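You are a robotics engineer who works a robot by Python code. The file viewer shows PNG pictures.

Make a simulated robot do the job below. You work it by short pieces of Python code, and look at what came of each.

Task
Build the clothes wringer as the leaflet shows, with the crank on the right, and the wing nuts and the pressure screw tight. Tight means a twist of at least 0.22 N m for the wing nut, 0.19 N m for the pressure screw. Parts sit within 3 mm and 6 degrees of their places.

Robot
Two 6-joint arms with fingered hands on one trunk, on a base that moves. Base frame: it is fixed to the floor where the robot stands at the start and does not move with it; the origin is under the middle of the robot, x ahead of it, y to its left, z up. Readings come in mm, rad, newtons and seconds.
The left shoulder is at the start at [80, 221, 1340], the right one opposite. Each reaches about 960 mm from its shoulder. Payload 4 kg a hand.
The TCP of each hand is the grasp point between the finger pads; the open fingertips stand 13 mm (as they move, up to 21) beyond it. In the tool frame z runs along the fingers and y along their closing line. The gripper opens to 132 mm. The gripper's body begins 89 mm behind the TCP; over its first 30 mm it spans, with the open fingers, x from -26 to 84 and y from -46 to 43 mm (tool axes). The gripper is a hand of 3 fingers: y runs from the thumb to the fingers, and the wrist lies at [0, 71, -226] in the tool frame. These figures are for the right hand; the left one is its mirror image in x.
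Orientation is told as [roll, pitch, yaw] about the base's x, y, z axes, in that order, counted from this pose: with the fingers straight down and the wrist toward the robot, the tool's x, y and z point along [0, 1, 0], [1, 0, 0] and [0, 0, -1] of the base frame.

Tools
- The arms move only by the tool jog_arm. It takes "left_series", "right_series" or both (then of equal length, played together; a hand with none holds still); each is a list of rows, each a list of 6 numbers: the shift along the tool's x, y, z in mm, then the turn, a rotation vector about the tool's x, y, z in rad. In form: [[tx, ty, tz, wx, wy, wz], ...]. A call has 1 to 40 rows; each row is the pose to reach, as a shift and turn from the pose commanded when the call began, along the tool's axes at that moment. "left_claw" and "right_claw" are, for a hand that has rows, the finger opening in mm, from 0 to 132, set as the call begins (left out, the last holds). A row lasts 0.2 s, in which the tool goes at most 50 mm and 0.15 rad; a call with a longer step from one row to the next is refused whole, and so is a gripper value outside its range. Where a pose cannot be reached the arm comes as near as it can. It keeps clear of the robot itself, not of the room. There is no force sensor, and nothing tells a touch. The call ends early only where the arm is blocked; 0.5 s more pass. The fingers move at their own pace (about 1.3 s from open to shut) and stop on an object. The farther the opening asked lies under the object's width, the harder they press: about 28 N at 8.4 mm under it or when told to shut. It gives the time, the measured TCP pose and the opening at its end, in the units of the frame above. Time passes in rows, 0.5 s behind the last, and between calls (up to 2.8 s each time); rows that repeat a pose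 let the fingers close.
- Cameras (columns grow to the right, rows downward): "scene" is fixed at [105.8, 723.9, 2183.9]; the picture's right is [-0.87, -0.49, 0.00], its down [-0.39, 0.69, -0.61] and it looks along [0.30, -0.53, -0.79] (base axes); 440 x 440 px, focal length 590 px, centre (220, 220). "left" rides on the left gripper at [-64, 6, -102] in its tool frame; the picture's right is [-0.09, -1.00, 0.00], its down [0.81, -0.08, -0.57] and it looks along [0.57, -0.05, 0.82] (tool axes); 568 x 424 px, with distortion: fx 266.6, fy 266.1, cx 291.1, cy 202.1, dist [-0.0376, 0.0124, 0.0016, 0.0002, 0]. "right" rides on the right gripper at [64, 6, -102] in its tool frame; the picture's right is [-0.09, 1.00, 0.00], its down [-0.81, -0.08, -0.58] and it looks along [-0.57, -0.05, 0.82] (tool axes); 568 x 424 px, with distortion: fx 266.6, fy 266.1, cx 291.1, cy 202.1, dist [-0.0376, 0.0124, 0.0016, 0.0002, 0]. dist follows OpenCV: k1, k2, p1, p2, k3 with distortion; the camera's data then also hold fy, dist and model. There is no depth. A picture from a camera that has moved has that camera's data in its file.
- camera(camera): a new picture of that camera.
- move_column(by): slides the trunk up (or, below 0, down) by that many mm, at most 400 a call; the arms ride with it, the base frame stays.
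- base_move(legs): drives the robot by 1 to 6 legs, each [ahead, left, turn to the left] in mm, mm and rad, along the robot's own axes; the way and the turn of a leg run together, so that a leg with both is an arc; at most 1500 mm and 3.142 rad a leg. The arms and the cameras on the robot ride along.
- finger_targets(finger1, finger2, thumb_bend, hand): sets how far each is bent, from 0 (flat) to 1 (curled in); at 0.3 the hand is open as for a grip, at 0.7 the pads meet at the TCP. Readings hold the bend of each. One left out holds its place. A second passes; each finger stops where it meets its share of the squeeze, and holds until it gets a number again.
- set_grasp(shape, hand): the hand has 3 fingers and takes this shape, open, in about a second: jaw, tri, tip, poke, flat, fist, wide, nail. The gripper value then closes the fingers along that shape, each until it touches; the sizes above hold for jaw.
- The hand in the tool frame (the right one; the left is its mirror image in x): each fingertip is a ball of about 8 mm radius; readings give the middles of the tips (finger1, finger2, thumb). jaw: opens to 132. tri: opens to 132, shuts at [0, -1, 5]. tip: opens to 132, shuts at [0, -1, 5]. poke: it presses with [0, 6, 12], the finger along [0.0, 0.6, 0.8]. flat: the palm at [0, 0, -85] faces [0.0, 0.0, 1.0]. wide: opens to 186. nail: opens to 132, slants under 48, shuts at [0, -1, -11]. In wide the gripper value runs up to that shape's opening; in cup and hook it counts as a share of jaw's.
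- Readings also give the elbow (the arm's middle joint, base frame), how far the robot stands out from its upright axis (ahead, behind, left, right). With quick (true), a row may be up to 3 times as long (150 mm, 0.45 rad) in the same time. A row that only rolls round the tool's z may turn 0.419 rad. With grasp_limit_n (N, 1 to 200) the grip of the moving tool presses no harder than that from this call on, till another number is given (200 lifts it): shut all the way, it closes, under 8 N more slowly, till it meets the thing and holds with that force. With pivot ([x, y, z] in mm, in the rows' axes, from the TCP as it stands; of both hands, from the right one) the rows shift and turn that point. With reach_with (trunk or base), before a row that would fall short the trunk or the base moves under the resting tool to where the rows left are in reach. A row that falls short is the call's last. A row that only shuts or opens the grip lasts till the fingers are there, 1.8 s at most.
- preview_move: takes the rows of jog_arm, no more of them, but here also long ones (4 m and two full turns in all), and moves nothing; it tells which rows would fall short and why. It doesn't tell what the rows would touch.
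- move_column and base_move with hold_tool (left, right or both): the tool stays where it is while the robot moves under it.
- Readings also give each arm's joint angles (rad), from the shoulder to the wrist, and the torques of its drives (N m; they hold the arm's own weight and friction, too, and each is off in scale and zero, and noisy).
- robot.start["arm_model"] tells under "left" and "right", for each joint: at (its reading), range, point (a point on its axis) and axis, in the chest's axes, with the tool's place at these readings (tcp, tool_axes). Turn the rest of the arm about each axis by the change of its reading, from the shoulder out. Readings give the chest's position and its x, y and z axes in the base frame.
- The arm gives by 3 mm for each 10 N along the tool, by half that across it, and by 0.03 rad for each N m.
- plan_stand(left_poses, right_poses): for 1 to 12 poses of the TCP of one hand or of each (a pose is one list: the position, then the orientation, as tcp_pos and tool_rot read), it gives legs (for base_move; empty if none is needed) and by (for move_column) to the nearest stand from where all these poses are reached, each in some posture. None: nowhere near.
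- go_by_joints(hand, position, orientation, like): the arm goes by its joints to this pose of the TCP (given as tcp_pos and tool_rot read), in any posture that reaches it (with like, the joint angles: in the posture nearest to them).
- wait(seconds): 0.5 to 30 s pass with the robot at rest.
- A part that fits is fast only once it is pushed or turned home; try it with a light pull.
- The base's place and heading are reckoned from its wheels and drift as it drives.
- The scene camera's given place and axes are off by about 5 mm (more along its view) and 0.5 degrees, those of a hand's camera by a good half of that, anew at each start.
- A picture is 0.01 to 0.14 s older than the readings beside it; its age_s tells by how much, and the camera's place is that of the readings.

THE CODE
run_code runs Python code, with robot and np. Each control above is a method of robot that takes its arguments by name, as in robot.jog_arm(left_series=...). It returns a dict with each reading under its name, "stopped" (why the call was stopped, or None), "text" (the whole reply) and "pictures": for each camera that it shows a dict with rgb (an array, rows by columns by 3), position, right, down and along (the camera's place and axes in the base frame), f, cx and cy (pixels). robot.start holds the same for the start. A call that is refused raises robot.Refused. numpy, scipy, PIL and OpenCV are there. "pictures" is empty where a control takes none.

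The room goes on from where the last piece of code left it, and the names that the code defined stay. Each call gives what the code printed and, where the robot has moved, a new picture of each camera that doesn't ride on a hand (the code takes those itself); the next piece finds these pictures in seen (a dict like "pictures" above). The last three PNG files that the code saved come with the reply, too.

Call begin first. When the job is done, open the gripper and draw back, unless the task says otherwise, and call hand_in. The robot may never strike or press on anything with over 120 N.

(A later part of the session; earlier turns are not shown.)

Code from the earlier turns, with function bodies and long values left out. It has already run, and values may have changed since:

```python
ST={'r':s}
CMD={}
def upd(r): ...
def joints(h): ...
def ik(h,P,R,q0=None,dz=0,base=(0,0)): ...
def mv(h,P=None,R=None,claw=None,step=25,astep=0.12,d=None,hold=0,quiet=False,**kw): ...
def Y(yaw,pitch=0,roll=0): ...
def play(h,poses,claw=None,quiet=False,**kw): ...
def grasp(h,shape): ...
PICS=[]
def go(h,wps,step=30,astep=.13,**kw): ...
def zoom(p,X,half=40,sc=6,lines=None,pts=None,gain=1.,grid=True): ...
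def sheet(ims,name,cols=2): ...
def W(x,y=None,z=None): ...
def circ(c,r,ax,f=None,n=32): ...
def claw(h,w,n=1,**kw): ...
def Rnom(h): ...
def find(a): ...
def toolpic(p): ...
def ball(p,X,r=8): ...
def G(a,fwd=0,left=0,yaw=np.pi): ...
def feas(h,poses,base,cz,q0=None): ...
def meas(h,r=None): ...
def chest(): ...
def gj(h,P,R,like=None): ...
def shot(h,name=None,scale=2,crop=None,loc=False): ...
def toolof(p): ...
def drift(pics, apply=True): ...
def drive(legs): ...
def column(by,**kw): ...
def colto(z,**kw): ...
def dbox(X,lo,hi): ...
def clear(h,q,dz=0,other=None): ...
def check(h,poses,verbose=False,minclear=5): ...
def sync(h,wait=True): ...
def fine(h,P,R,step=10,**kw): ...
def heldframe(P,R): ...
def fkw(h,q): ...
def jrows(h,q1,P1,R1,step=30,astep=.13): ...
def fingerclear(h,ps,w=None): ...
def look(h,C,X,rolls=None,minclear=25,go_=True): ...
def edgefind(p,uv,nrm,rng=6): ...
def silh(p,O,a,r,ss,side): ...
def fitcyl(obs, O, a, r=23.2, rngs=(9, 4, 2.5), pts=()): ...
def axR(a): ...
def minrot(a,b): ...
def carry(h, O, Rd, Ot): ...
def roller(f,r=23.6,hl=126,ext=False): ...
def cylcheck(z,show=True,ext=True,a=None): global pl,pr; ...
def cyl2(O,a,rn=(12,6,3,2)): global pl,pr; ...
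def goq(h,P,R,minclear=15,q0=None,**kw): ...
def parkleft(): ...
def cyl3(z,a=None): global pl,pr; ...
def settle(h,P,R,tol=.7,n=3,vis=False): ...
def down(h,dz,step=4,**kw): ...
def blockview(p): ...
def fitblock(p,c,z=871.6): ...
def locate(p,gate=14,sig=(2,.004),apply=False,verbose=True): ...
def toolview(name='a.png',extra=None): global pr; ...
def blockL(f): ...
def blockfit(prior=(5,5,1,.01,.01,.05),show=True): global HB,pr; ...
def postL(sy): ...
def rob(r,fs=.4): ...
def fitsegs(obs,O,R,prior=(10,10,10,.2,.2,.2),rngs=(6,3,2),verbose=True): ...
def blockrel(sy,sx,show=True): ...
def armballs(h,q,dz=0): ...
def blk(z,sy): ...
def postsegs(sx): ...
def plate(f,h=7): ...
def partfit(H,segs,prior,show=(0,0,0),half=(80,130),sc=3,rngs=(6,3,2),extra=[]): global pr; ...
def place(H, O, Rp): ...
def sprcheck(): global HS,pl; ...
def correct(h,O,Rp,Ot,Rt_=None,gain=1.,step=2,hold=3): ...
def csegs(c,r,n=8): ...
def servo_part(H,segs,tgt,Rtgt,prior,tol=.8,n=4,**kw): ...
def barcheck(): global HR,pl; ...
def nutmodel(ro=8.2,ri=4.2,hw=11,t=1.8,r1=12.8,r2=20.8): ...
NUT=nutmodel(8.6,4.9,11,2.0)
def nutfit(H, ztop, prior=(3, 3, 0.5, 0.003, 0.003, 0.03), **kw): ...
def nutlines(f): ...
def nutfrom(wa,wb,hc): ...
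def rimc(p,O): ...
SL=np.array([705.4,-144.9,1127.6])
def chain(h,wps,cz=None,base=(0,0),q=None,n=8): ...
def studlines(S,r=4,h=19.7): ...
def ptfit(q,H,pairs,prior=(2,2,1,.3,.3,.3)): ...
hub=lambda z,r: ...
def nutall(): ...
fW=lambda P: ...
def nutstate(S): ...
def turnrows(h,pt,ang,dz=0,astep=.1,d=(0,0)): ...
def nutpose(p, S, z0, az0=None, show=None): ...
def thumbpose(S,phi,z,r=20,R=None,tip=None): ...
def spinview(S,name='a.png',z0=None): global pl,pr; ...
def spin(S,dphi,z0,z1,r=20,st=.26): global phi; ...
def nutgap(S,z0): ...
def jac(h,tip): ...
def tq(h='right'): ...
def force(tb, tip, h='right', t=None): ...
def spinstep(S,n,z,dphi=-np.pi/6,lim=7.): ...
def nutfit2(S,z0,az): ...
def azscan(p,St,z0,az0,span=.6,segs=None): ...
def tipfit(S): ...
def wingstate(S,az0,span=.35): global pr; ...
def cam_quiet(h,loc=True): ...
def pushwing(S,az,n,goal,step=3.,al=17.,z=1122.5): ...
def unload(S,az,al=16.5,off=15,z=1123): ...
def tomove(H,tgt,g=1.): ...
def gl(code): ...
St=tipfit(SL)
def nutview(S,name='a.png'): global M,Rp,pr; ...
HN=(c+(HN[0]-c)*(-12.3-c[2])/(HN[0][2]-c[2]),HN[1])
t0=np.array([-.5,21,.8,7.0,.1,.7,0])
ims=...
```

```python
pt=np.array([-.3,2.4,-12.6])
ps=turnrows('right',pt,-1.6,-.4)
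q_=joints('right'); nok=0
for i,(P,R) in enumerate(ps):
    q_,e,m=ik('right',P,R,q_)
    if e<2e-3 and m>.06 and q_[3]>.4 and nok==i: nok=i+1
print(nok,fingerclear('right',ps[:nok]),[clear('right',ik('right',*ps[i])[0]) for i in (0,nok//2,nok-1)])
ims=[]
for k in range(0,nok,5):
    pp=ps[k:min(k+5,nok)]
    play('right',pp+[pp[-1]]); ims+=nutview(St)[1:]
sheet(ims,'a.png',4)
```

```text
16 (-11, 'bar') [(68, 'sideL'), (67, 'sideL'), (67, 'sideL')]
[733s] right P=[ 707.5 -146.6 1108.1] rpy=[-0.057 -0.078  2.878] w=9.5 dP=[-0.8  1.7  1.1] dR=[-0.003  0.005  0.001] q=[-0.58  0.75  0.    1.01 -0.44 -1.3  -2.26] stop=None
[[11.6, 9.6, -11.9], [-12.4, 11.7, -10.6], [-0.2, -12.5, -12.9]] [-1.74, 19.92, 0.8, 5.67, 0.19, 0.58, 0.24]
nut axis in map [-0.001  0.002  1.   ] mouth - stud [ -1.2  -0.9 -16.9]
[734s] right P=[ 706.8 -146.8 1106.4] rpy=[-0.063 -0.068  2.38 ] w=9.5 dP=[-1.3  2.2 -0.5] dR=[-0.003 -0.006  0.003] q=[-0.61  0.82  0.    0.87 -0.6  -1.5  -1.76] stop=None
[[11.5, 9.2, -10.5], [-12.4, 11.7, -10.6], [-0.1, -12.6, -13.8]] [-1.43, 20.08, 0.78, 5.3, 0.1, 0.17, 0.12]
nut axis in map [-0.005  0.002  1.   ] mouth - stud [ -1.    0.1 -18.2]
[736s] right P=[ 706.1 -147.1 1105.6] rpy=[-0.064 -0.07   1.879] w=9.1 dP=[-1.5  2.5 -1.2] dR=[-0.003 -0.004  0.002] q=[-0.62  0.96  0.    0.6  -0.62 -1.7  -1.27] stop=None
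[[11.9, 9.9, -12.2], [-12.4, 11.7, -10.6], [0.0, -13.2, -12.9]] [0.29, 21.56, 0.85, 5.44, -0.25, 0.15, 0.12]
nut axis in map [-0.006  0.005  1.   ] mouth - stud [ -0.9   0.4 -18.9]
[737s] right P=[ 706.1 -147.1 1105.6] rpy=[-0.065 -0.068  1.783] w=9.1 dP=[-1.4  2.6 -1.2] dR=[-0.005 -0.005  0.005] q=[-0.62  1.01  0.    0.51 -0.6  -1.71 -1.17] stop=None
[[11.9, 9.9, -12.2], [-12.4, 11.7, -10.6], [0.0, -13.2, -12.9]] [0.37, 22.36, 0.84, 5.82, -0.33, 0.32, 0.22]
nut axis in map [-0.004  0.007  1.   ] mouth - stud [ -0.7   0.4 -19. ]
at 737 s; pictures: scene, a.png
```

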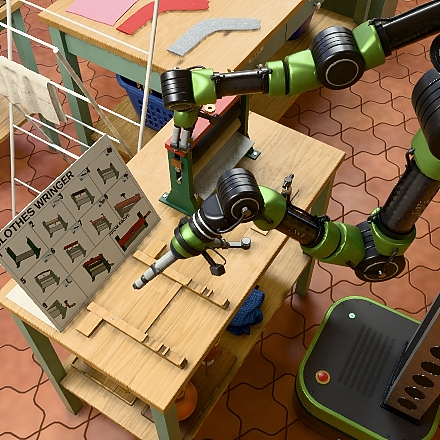

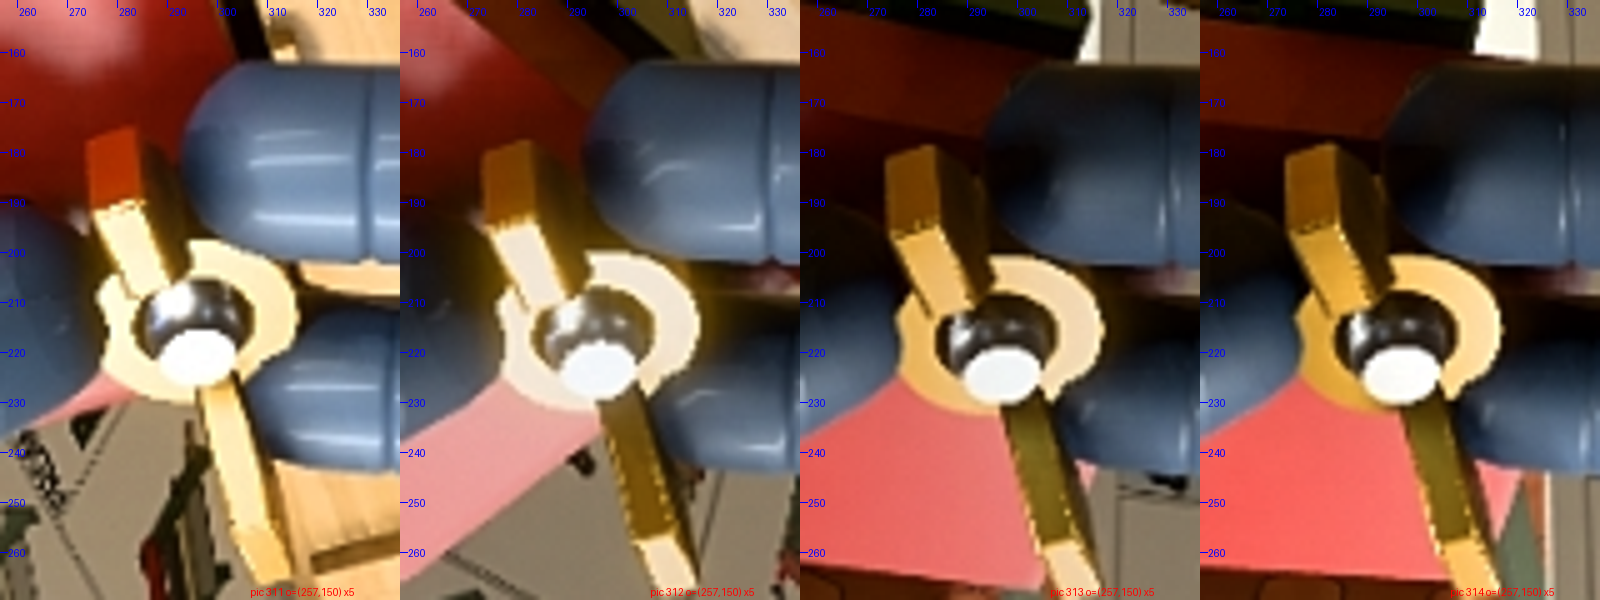

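```python
mv('right',d=[0,0,3.5],step=1.2,hold=1); _=nutview(St,'c.png')
claw('right',40,2)
mv('right',d=[0,0,42],step=10)
go('right',[(CMD['right'][0],Y(2.5)),(CMD['right'][0]+[-30,0,0],Y(3.25))])
grasp('right','jaw'); claw('right',132,1)
pr=shot('right','b.png',loc=True)
St=tipfit(SL); az=azscan(pr,St,1123.2,0,1.57); print(St-SL,az)
O,Rp,az=nutpose(pr,St,1123.2,az)
sheet([zoom(pr,SL,(55,45),7,lines=[O+np.array(s,float)@Rp.T for s in NUT])],'a.png')
```

```text
[738s] right P=[ 705.5 -148.6 1110.5] rpy=[-0.063 -0.07   1.782] w=7.8 dP=[-2.   1.1  0.2] dR=[-0.004 -0.003  0.005] q=[-0.62  1.    0.    0.54 -0.6  -1.73 -1.18] stop=None
[[11.9, 11.4, -10.9], [-11.4, 12.3, -9.7], [0.0, -12.9, -12.0]] [0.66, 26.18, 0.83, 7.74, -0.89, 0.35, 0.24]
nut axis in map [-0.003  0.008  1.   ] mouth - stud [ -0.7   0.3 -16. ]
claw 40 -> 40.1 [[11.5, 27.8, -9.9], [-12.0, 27.7, -10.8], [-0.4, -29.5, -12.4]] [0.62, 0.62, 0.48]
[742s] right P=[ 706.5 -147.4 1153.2] rpy=[-0.063 -0.07   1.782] w=40.1 dP=[-1.   2.3  0.9] dR=[-0.004 -0.003  0.005] q=[-0.62  0.98  0.    0.71 -0.62 -1.85 -1.27] stop=None
[745s] right P=[ 675.  -147.3 1152.3] rpy=[ 0.003  0.002 -3.034] w=40.1 dP=[-2.5  2.4  0. ] dR=[-0.003 -0.002  0.002] q=[-0.61  0.63  0.    1.35 -0.33 -1.35 -2.67] stop=None
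jaw 130.2 [[12.6, 69.6, 5.5], [-12.7, 70.5, 5.4], [0.5, -73.9, 4.8]]
claw 132 -> 132.0 [[12.3, 74.0, 4.3], [-12.0, 74.1, 4.7], [0.1, -75.1, 4.7]] [0.3, 0.3, 0.26]
locate pic 316: n=174/225 near=151 dC=[-0.8 -0.4 -0.7] dR(mrad)=[-0.   0.6  1.3] sd=[0.3 0.2 0.3 0.6 0.6 0.4]
pic 316 [ 674.5 -211.4 1253.5]
[ 0.142 -0.42   0.   ] 0.46000000000000196
nut [ 705.6 -145.4 1123.7] az 0.43 gap 5.7
at 747 s; pictures: scene, c.png, b.png, a.png
```

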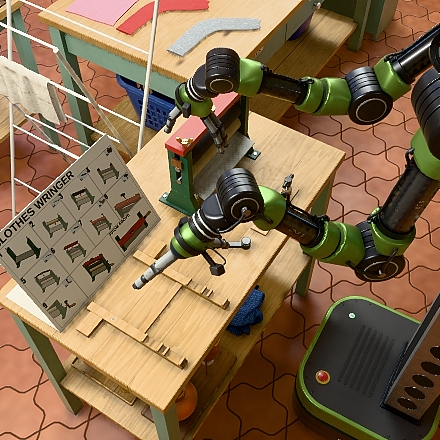

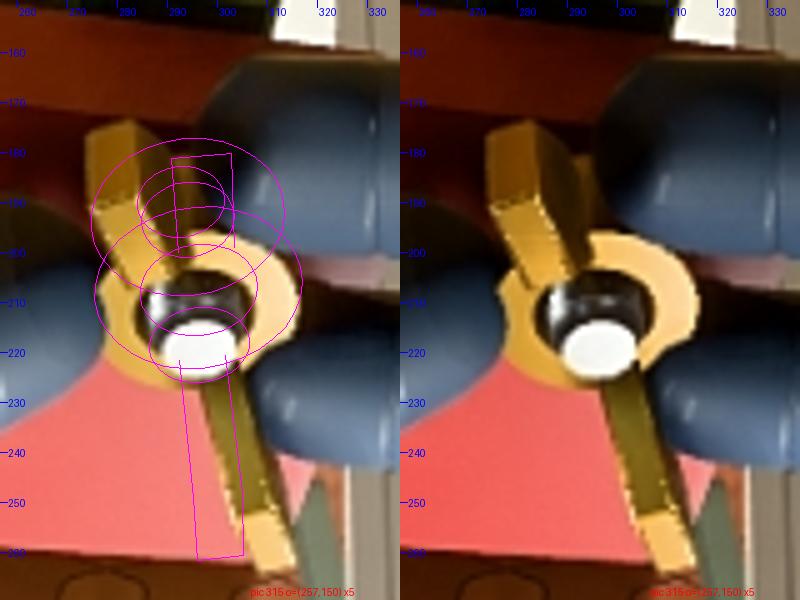

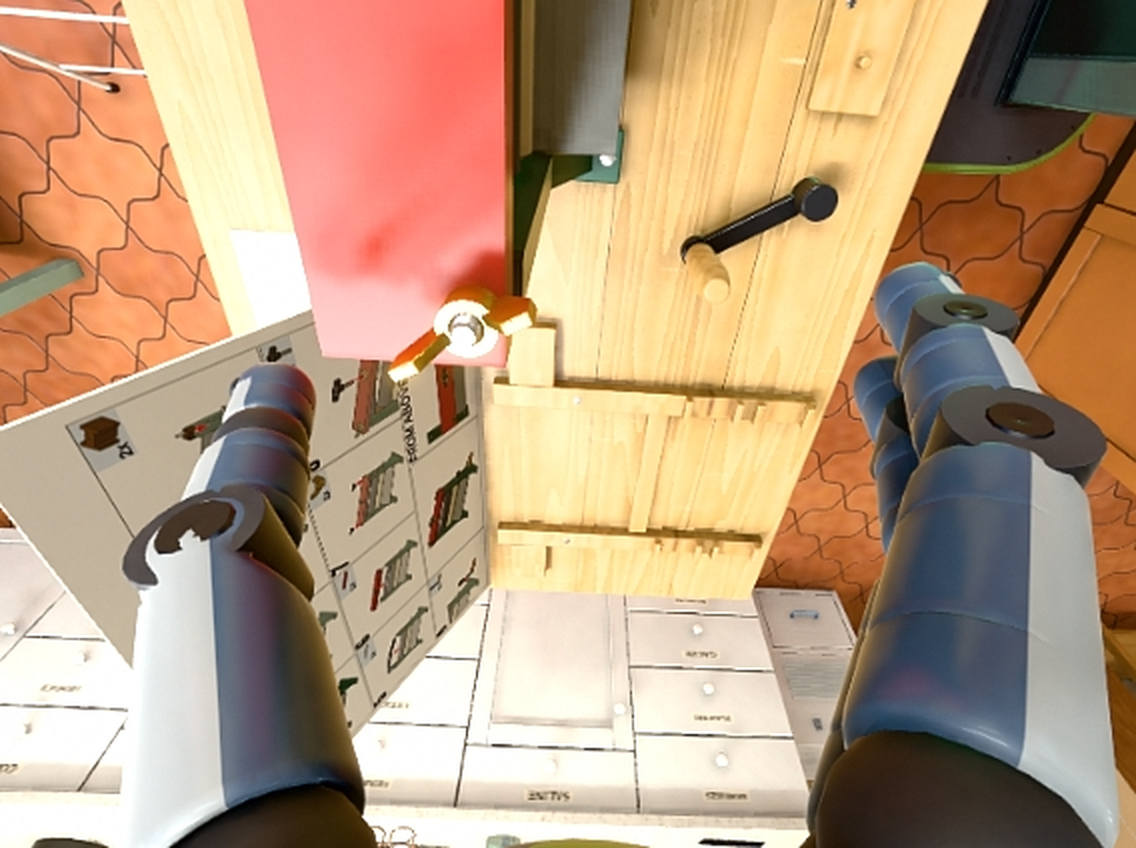

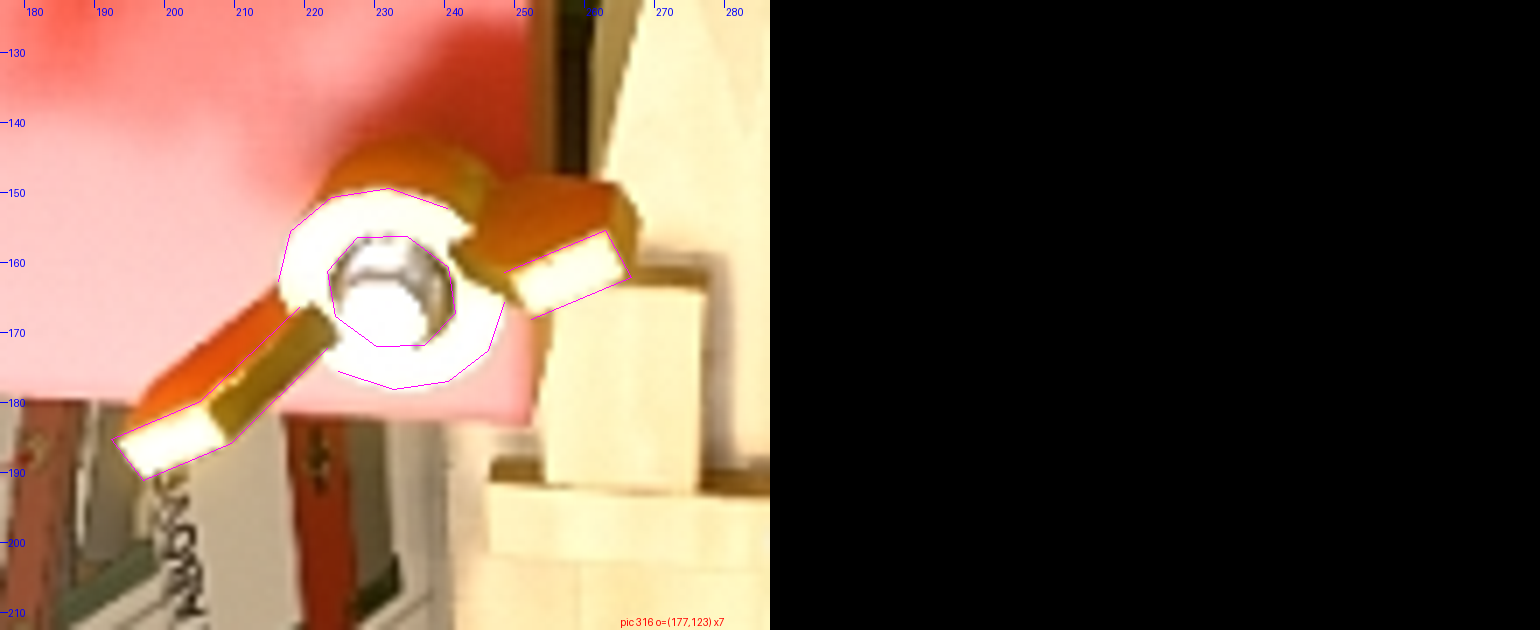

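```python
SL2=np.array([705.4,-145.2,1127.6])
Rs=Y(3.25); OFF=np.array([-1.5,1.8,0.]); print(toolof(pr)[0]-CMD['right'][0])
phi=1.9
print([ (round(ik('right',P,R)[2],2),clear('right',ik('right',P,R)[0])) for P,R in [thumbpose(SL2,a,1123) for a in np.arange(0,6.3,1.6)]])
P,R=thumbpose(SL2,phi,1125.8)
go('right',[(P+[0,0,25],R)],step=20); go('right',[(P,R)],step=7); upd(robot.wait(seconds=.5))
def spinview(S):
    global pr
    pr=cam_quiet('right')
    Pt,Rt=toolof(pr); t=Pt+Rt@np.array(ST['r']['right_fingertips'][2]); d=t-S
    print('thumb r',np.hypot(*d[:2]).round(1),'phi',np.arctan2(d[1],d[0]).round(2),'z',t[2].round(1),'off',(Pt-CMD['right'][0]).round(1),ST['r']['right_fingertips'][2],ST['r']['right_joint torques'])
    return zoom(pr,S-[0,0,5],(40,45),6)
i0=spinview(SL2); TB=tq()
OFF=(OFF+toolof(pr)[0]-CMD['right'][0])/2
spin(SL2,-2*np.pi,1125.8,1124.8); upd(robot.wait(seconds=.5)); spinview(SL2); i1=nutgap(SL2,1122.4)
sheet([i0,i1],'a.png')
```

```text
[-2.93   3.546 -0.419]
[(np.float64(0.35), (95, 'sideL')), (np.float64(0.39), (103, 'sideL')), (np.float64(0.37), (112, 'sideL')), (np.float64(0.33), (103, 'sideL'))]
[748s] right P=[ 623.2 -134.  1155.2] rpy=[ 0.003  0.002 -3.036] w=132.0 dP=[-2.5  2.2 -0. ] dR=[-0.003 -0.002  0.   ] q=[-0.69  0.54  0.    1.5  -0.37 -1.44 -2.63] stop=None
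[750s] right P=[ 623.4 -134.  1129.6] rpy=[ 0.005  0.    -3.036] w=132.0 dP=[-2.3  2.2 -0.6] dR=[-0.005 -0.001  0.   ] q=[-0.69  0.52  0.    1.46 -0.37 -1.38 -2.61] stop=None
thumb r 21.6 phi 1.95 z 1125.0 off [-3.   2.9 -0.7] [0.1, -75.1, 4.7] [-0.43, 18.2, 0.66, 7.17, -0.13, 0.57, -0.01]
thumb r 20.8 phi 1.95 z 1124.4 off [-3.3  2.5 -1.5] [-0.1, -75.0, 3.5] [0.34, 19.7, 0.92, 7.51, -0.41, 1.27, -0.09]
tip-S [ 0.  -0.2  0. ] hub top 1122.12 gap 4.12 az 1.28
at 756 s; pictures: scene, a.png
```

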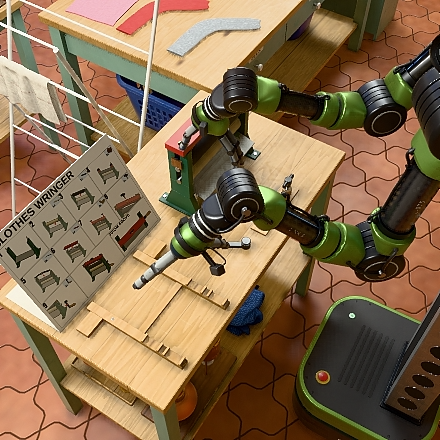

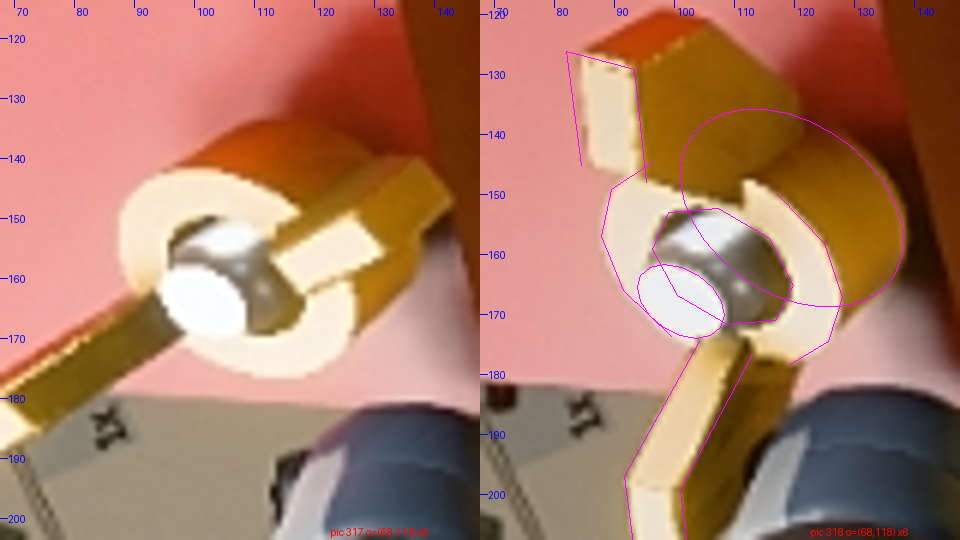

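```python
ims=[]
for z0,z1,zn in ((1124.8,1123.9,1120.9),(1123.9,1123.2,1119.7)):
    spin(SL2,-2*np.pi,z0,z1); upd(robot.wait(seconds=.5)); spinview(SL2); ims.append(nutgap(SL2,zn))
sheet(ims,'a.png'); print(phi)
```

```text
thumb r 20.4 phi 1.92 z 1122.2 off [-3.1  2.8 -1.3] [0.5, -75.4, 4.9] [1.03, 19.93, 0.7, 8.2, -0.64, 1.08, -0.11]
tip-S [0. 0. 0.] hub top 1120.87 gap 2.87 az 1.32
thumb r 21.9 phi 1.88 z 1122.5 off [-2.2  3.9 -2.1] [-0.2, -74.9, 3.2] [0.84, 19.29, 0.74, 8.06, -0.65, 1.06, -0.1]
tip-S [ 0.1 -0.   0. ] hub top 1119.52 gap 1.52 az 1.3
-16.94955592153876
at 769 s; pictures: scene, a.png
```

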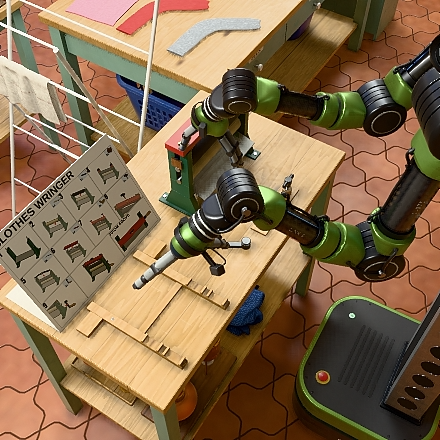

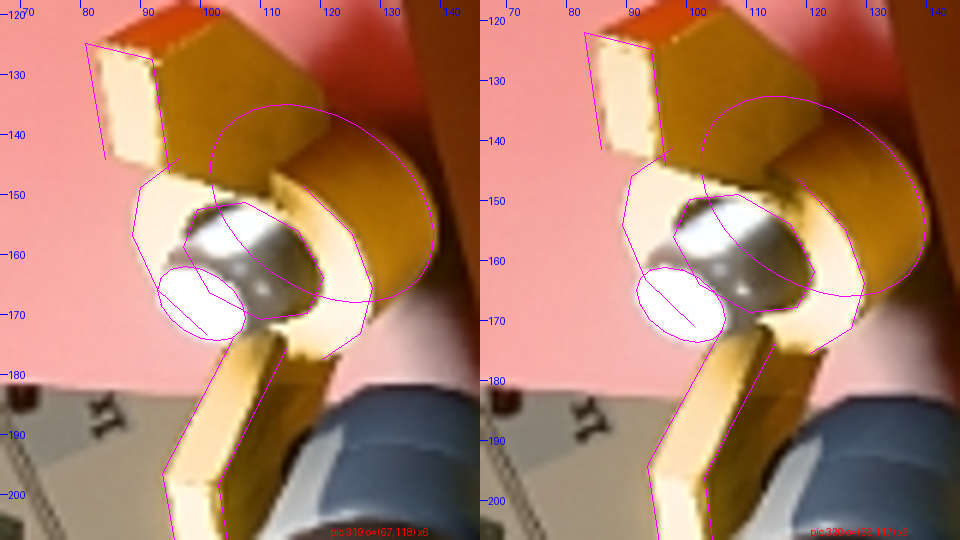

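```python
OFF=np.array([-2.3,2.5,-1.2]); TB=np.array([-.3,18.6,.75,7.4,-.17,.6,-.02])
spin(SL2,-2.4,1123,1122.8)
print(spinstep(SL2,16,1122.7,dphi=-np.pi/9,lim=6.5)); sheet([spinview(SL2)],'a.png')
```

```text
phi 5.43 Ft 2.6 Fr -0.1 Fz -1.3 lag -0.00 r 20.6 [ 0.4  16.06  0.99  6.72 -0.1  -0.18 -0.06] [0.1, -73.7, 4.3]
phi 5.09 Ft 1.3 Fr -0.2 Fz -3.3 lag 0.06 r 22.3 [-0.66 15.69  0.68  5.79  0.08 -0.1  -0.01] [-0.1, -75.5, 3.8]
phi 4.74 Ft 2.5 Fr -0.2 Fz -1.1 lag 0.14 r 20.0 [-1.5  15.93  0.79  6.89  0.15  0.07  0.02] [0.2, -75.2, 4.4]
phi 4.39 Ft 1.8 Fr -0.4 Fz -1.7 lag 0.09 r 21.7 [-1.39 16.84  0.8   6.6   0.37  0.23  0.  ] [0.2, -75.2, 4.4]
phi 4.04 Ft 2.5 Fr 0.1 Fz -1.1 lag 0.06 r 21.5 [-1.95 16.09  0.79  7.16  0.42  0.38  0.05] [0.2, -75.2, 4.4]
phi 3.69 Ft 1.9 Fr -0.8 Fz -1.5 lag 0.06 r 21.1 [-1.83 17.71  0.82  6.84  0.31  0.67  0.09] [-0.4, -74.5, 4.9]
phi 3.34 Ft 3.5 Fr -0.0 Fz -1.1 lag 0.07 r 19.1 [-2.71 18.25  0.85  7.07  0.66  0.88  0.12] [0.0, -75.1, 4.1]
phi 2.99 Ft 2.6 Fr -0.5 Fz -1.3 lag 0.05 r 21.5 [-1.34 17.44  0.71  7.44  0.44  1.07  0.02] [-0.6, -73.7, 5.3]
phi 2.64 Ft 1.8 Fr -0.3 Fz -0.4 lag 0.08 r 19.9 [-0.76 18.    0.74  7.75  0.02  1.07 -0.02] [0.0, -74.5, 4.4]
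phi 2.29 Ft 3.0 Fr -0.3 Fz -0.7 lag 0.09 r 18.4 [-0.79 19.23  0.88  7.38 -0.22  1.25  0.05] [0.1, -75.1, 3.7]
phi 1.94 Ft 4.9 Fr -0.1 Fz -1.5 lag 0.10 r 19.4 [ 0.42 19.63  0.66  7.35 -0.25  1.55 -0.06] [-0.3, -74.3, 5.4]
phi 1.59 Ft 7.8 Fr 0.6 Fz -0.7 lag 0.10 r 20.0 [ 2.05 21.3   0.78  7.83 -0.99  2.06 -0.11] [-0.3, -74.3, 5.4]
True
thumb r 21.0 phi 1.73 z 1121.3 off [-4.2  2.8 -1.4] [-0.3, -74.3, 5.4] [2.05, 21.3, 0.78, 7.83, -0.99, 2.06, -0.11]
at 784 s; pictures: scene, a.png
```

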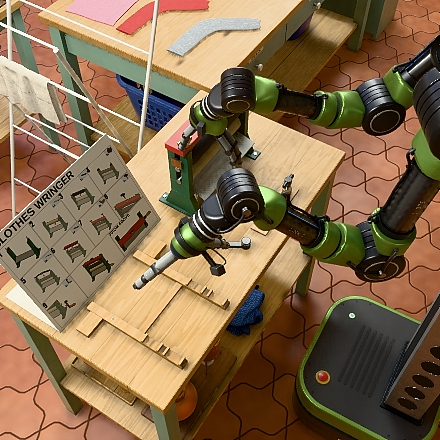

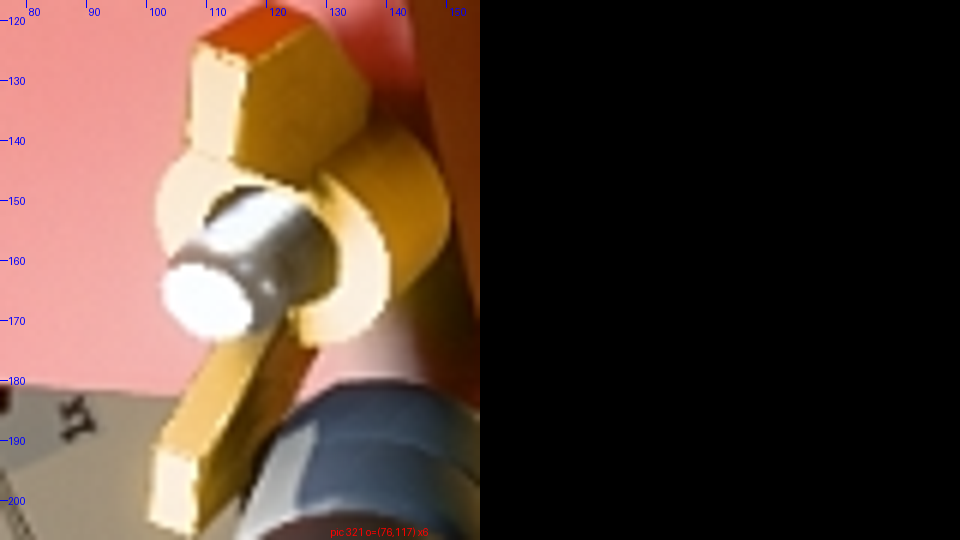

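```python
TB=np.array([-.3,19.0,.75,7.4,-.17,.6,-.02])
az=pushwing(SL2,1.2,7,.36,al=17.5)
```

```text
az 1.12 along 17.1 off 12.0 z 1121.4 Ft 6.7 Fr 4.1 Fz -0.9 M 0.131 [ 2.05 21.3   0.78  7.83 -0.99  2.06 -0.11] [-0.3, -74.3, 5.4]
az 0.96 along 16.7 off 12.2 z 1122.7 Ft 5.9 Fr 2.4 Fz 1.5 M 0.108 [ 2.74 20.95  0.88  8.86 -1.44  1.76 -0.14] [-0.1, -75.2, 3.7]
az 0.89 along 17.0 off 11.6 z 1122.7 Ft 7.5 Fr 4.5 Fz 0.3 M 0.145 [ 3.11 21.76  0.69  8.2  -1.79  2.07 -0.16] [-0.1, -75.2, 3.7]
az 0.79 along 18.1 off 10.7 z 1123.8 Ft 8.2 Fr 4.1 Fz -0.7 M 0.160 [ 4.27 20.11  0.83  7.81 -2.01  1.71 -0.24] [0.3, -75.5, 3.6]
az 0.73 along 17.2 off 10.1 z 1124.2 Ft 10.0 Fr 2.6 Fz -1.0 M 0.178 [ 5.73 19.99  0.9   7.16 -2.66  1.18 -0.33] [0.9, -74.1, 2.7]
az 0.64 along 17.8 off 10.2 z 1123.8 Ft 11.4 Fr 5.1 Fz -2.9 M 0.214 [ 6.64 19.51  0.58  6.44 -2.93  1.32 -0.39] [0.1, -74.0, 3.7]
az 0.56 along 16.9 off 9.8 z 1122.9 Ft 12.8 Fr 5.9 Fz -3.1 M 0.227 [ 8.05 18.15  0.92  6.68 -3.39  1.24 -0.41] [0.1, -74.8, 4.8]
az 0.50 along 16.6 off 9.3 z 1122.7 Ft 13.9 Fr 6.6 Fz -4.3 M 0.240 [ 9.21 17.09  0.89  6.12 -3.65  0.99 -0.47] [0.1, -74.8, 4.8]
at 790 s; pictures: scene, a.png
```

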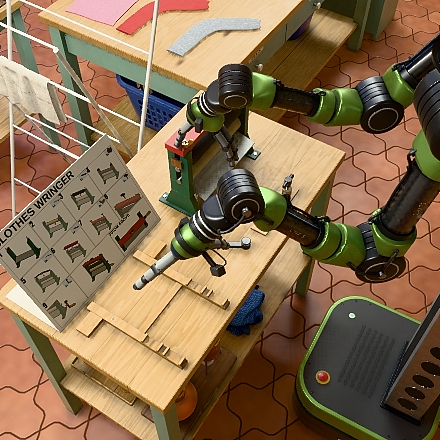

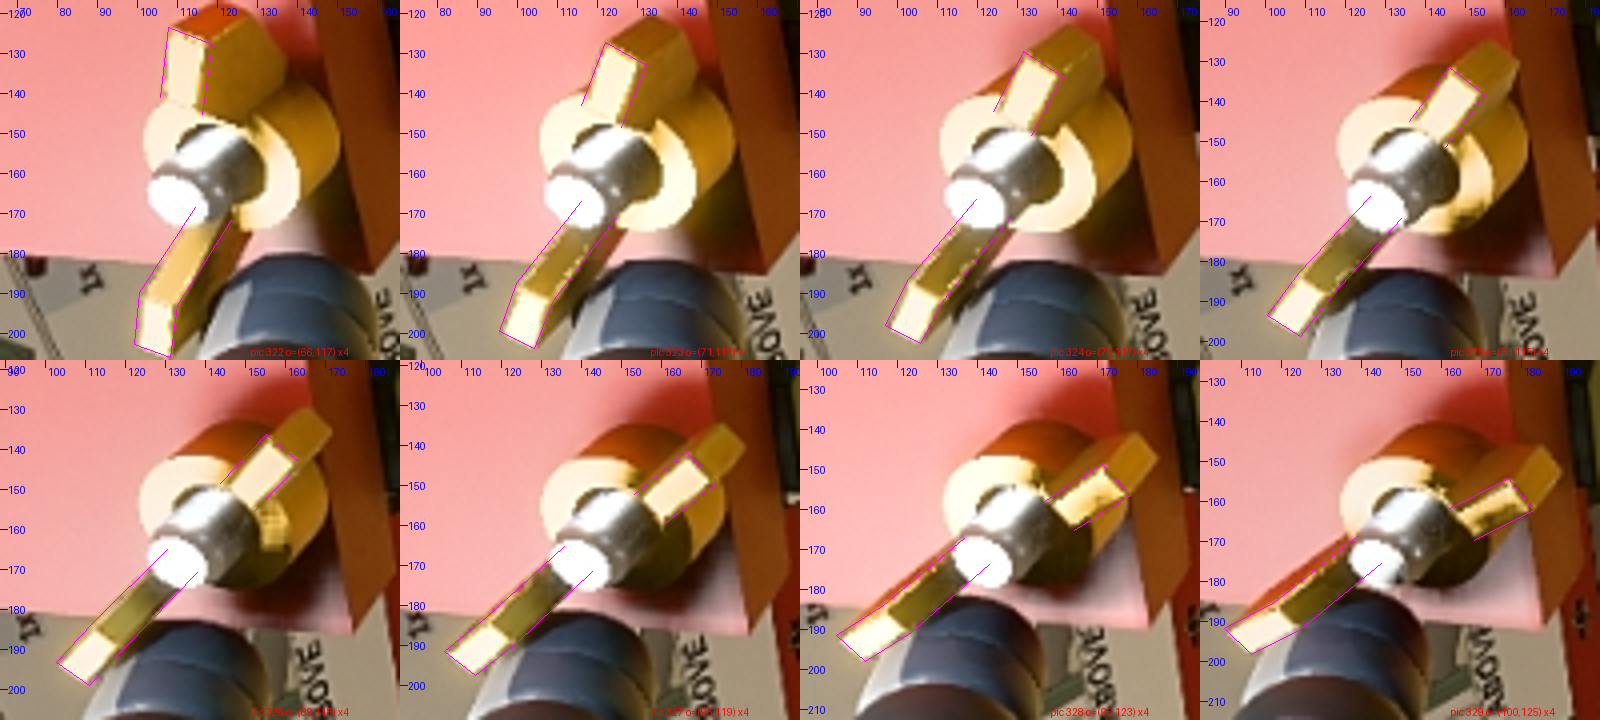

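```python
az=pushwing(SL2,az+.05,9,.36,al=17.5,z=1123)
```

```text
az 0.50 along 16.5 off 9.2 z 1122.8 Ft 13.9 Fr 6.6 Fz -4.3 M 0.238 [ 9.21 17.09  0.89  6.12 -3.65  0.99 -0.47] [0.1, -74.8, 4.8]
az 0.42 along 16.9 off 8.7 z 1122.6 Ft 14.5 Fr 7.0 Fz -3.1 M 0.250 [ 9.88 17.64  0.8   6.53 -4.04  0.93 -0.52] [0.1, -74.8, 4.8]
az 0.34 along 16.7 off 7.8 z 1122.0 Ft 17.3 Fr 7.3 Fz -2.1 M 0.289 [11.84 17.36  0.79  6.71 -5.    0.65 -0.67] [0.1, -74.8, 4.8]
az 0.27 along 16.5 off 7.6 z 1122.1 Ft 18.7 Fr 8.2 Fz -1.2 M 0.304 [13.03 17.65  0.76  7.02 -5.53  0.56 -0.73] [0.1, -74.8, 4.8]
az 0.21 along 17.1 off 7.7 z 1122.7 Ft 20.8 Fr 8.7 Fz -0.4 M 0.353 [14.61 17.48  0.81  7.19 -6.24  0.27 -0.8 ] [-0.2, -75.9, 4.1]
az 0.15 along 16.0 off 7.3 z 1123.6 Ft 23.1 Fr 8.6 Fz 0.4 M 0.363 [16.04 17.25  0.67  7.17 -6.86 -0.21 -0.91] [-0.2, -75.9, 4.1]
at 794 s; pictures: scene, a.png
```

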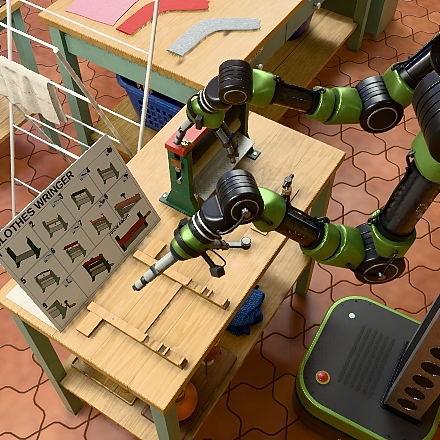

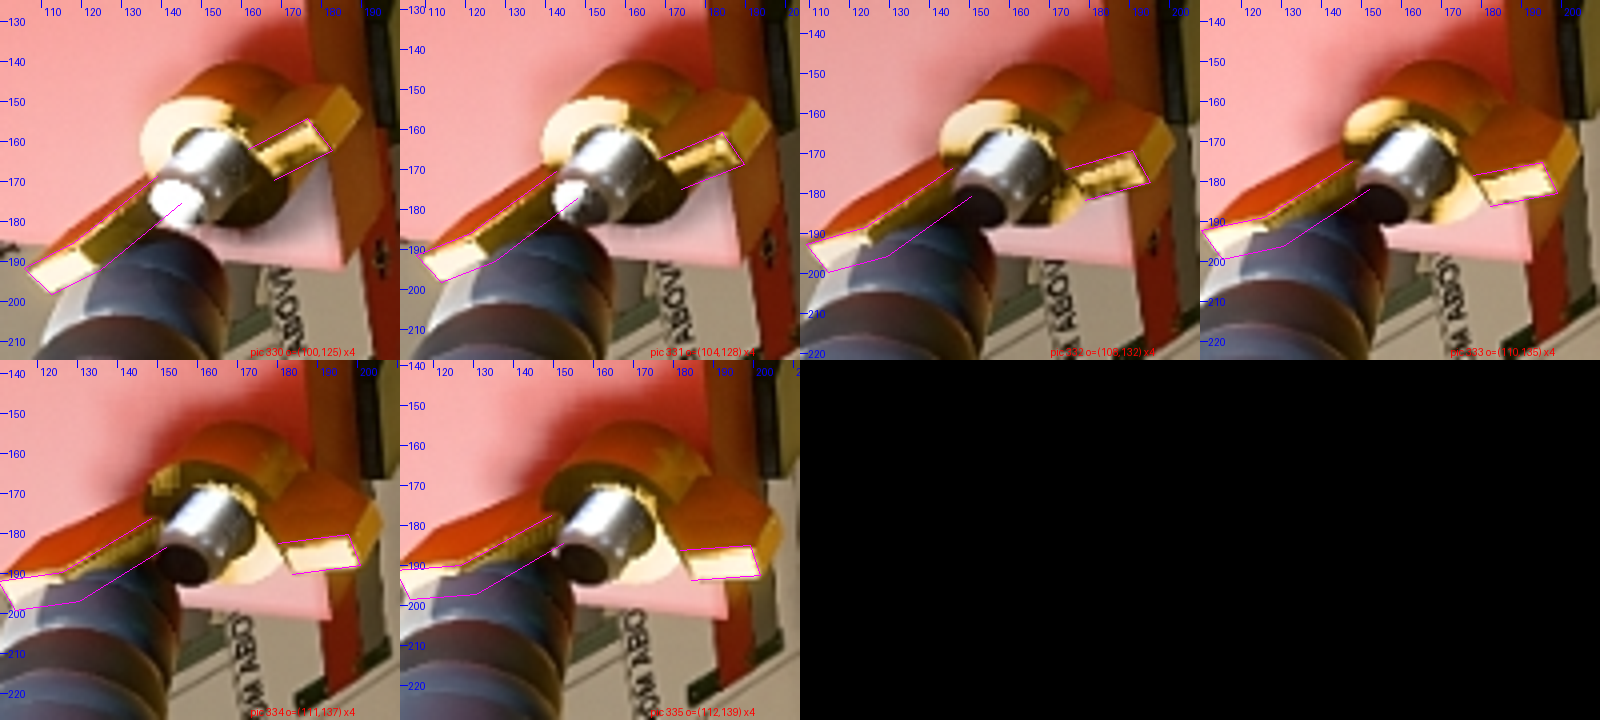

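```python
unload(SL2,az)
az,t,er,et,Mz,im=wingstate(SL2,az)
mv('right',d=[0,0,45],step=12)
BO=W(-.5,0,276); print(BO)
go('right',[(BO+[0,0,45],Y(3.0))],step=25)
upd(robot.wait(seconds=.5))
pr=shot('right','b.png',loc=True)
sheet([im,zoom(pr,BO,(45,45),8,lines=[circ(BO,14,2,f=fW),circ(BO,6,2,f=fW),circ(BO-[0,0,8],14,2,f=fW)])],'a.png')
```

```text
unload by [-5.6 24.1  0.9]
[796s] right P=[ 647.2 -137.8 1128.7] rpy=[ 0.005  0.003 -3.034] w=132.2 dP=[0.  0.7 0.1] dR=[-0.005 -0.004  0.002] q=[-0.66  0.56  0.    1.38 -0.35 -1.34 -2.62] stop=None
az 0.14 along 18.5 off 15.2 z 1123.7 Ft -0.1 Fr -0.1 Fz -0.2 M -0.002 [-0.44 18.79  0.83  7.25 -0.18  0.53  0.03] [-0.2, -75.9, 4.1]
[797s] right P=[ 645.7 -135.6 1172.3] rpy=[ 0.004  0.003 -3.034] w=132.2 dP=[-1.4  2.9 -1.3] dR=[-0.004 -0.003  0.002] q=[-0.66  0.6   0.    1.46 -0.35 -1.44 -2.66] stop=None
[ 716.801 -290.97  1116.   ]
[799s] right P=[ 715.8 -287.4 1160.6] rpy=[ 0.006 -0.003  3.001] w=132.2 dP=[-1.   3.6 -0.4] dR=[-0.006  0.004  0.004] q=[-0.39  0.58  0.    1.46 -0.34 -1.42 -2.67] stop=None
locate pic 337: n=109/144 near=97 dC=[0.6 1.1 0.4] dR(mrad)=[1.4 0.1 0.5] sd=[0.4 0.3 0.3 0.7 0.7 0.5]
pic 337 [ 699.2 -350.9 1262.5]
at 800 s; pictures: scene, b.png, a.png
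```

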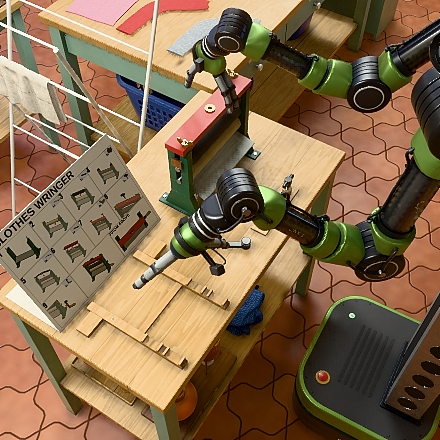

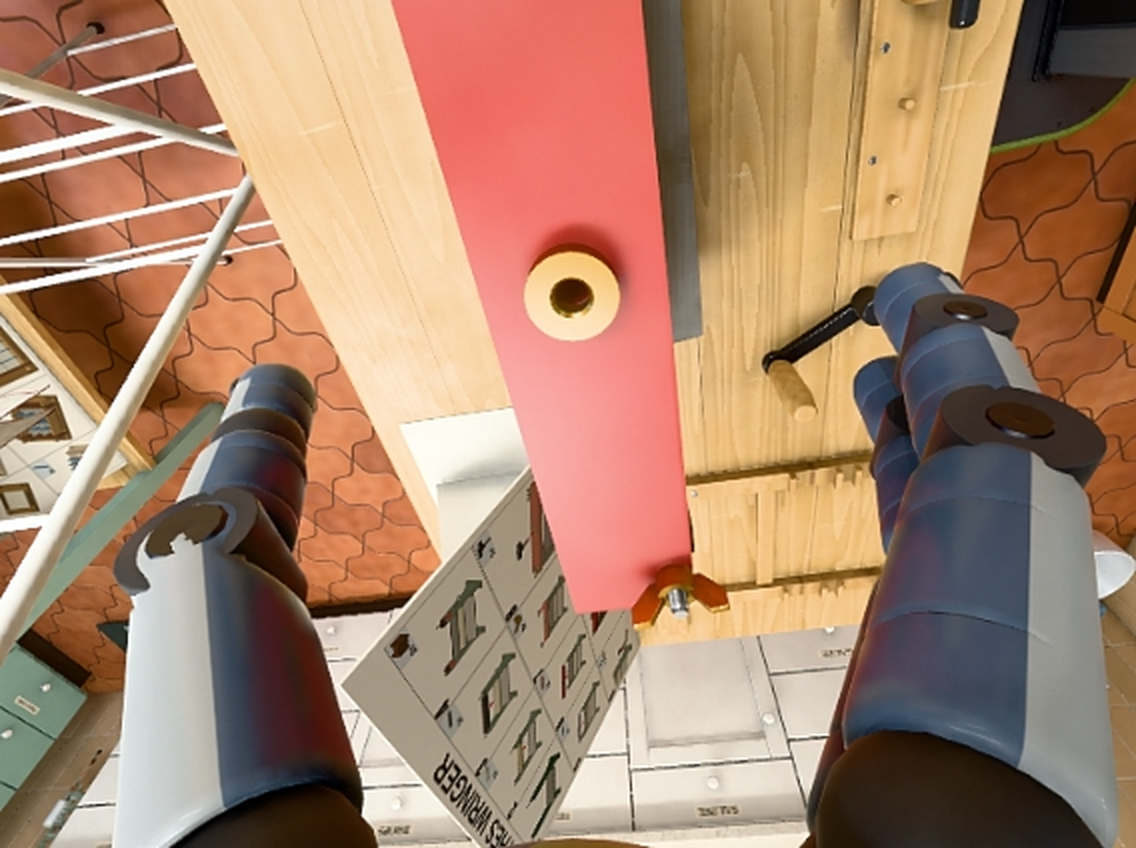

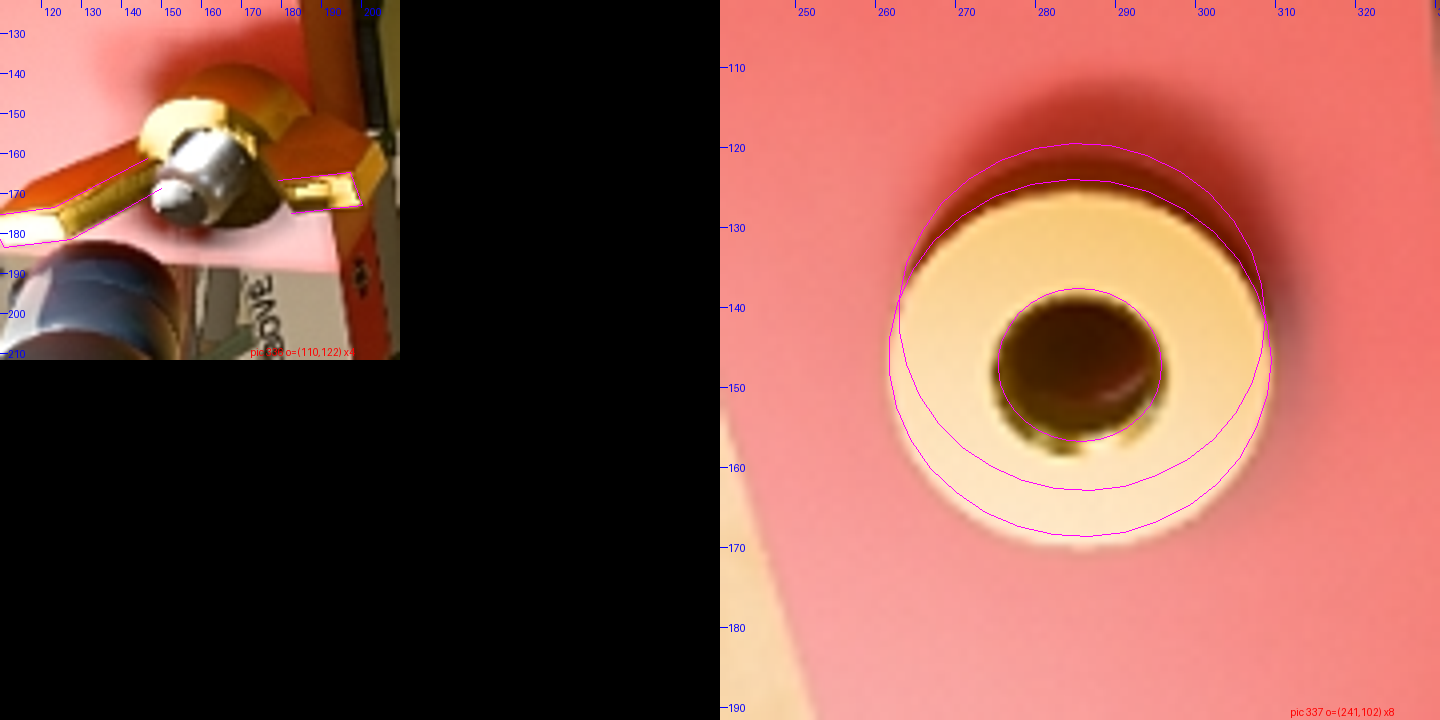

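```python
ring=lambda r,z=0,n=16:[(np.array([r*np.cos(a),r*np.sin(a),z]),np.array([r*np.cos(a+2*np.pi/n),r*np.sin(a+2*np.pi/n),z])) for a in np.arange(n)*2*np.pi/n]
for ids in ([337],[337,280,250]):
    B_,_=fitsegs([(PICS[i],ring(14.15)+ring(6.35)) for i in ids],BO+[0,.8,0],np.eye(3),prior=(2,2,.2 if len(ids)==1 else 2,.001,.001,.001),rngs=(3,2,1.5)); print(B_)
claw('right',50,1)
SC=np.array([488.4,-338.2,908.])
go('right',[(np.array([560,-320,1160.]),Y(3.0)),(SC+[0,-30,60],Y(3.09))],step=35)
upd(robot.wait(seconds=.5)); p1=shot('right','b.png',loc=True)
go('right',[(SC+[0,0,22],Y(3.09))],step=12)
upd(robot.wait(seconds=.5)); p2=shot('right',loc=True)
sheet([zoom(p1,SC-[0,0,20],(50,70),6,gain=1.5),zoom(p2,SC-[0,0,10],(50,70),6,gain=1.5)],'a.png')
```

```text
fit: shift [0.3 0.  0.1] turn [ 0. -0.  0.] med res 0.03
[ 717.076 -290.163 1116.062]
fit: shift [ 0.3  0.2 -0.5] turn [ 0. -0.  0.] med res 0.08
[ 717.136 -289.974 1115.467]
claw 50 -> 50.5 [[11.9, 33.0, 4.8], [-11.8, 32.4, 4.9], [-1.0, -34.6, 3.6]] [0.55, 0.55, 0.55]
[805s] right P=[ 487.4 -369.6  965.5] rpy=[0.007 0.006 3.087] w=49.8 dP=[-1.  -1.4 -2.5] dR=[-0.007 -0.006  0.   ] q=[-0.41 -0.18  0.    1.88 -0.34 -1.07 -2.61] stop=None
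locate pic 338: n=55/85 near=38 dC=[-0.1  0.6 -0. ] dR(mrad)=[-0.3 -0.3  2.9] sd=[0.3 0.2 0.4 0.8 1.3 0.6]
pic 338 [ 474.4 -432.8 1066.4]
[808s] right P=[ 487.8 -338.2  928.4] rpy=[0.007 0.006 3.087] w=49.8 dP=[-0.6  0.  -1.6] dR=[-0.007 -0.006  0.   ] q=[-0.5  -0.14  0.    1.73 -0.42 -1.01 -2.47] stop=None
locate pic 339: n=45/94 near=27 dC=[-0.9 -0.1  0.9] dR(mrad)=[0.6 1.2 1. ] sd=[0.2 0.2 0.3 0.8 1.3 0.6]
pic 339 [ 476.1 -400.9 1030.3]
at 808 s; pictures: scene, b.png, a.png
```

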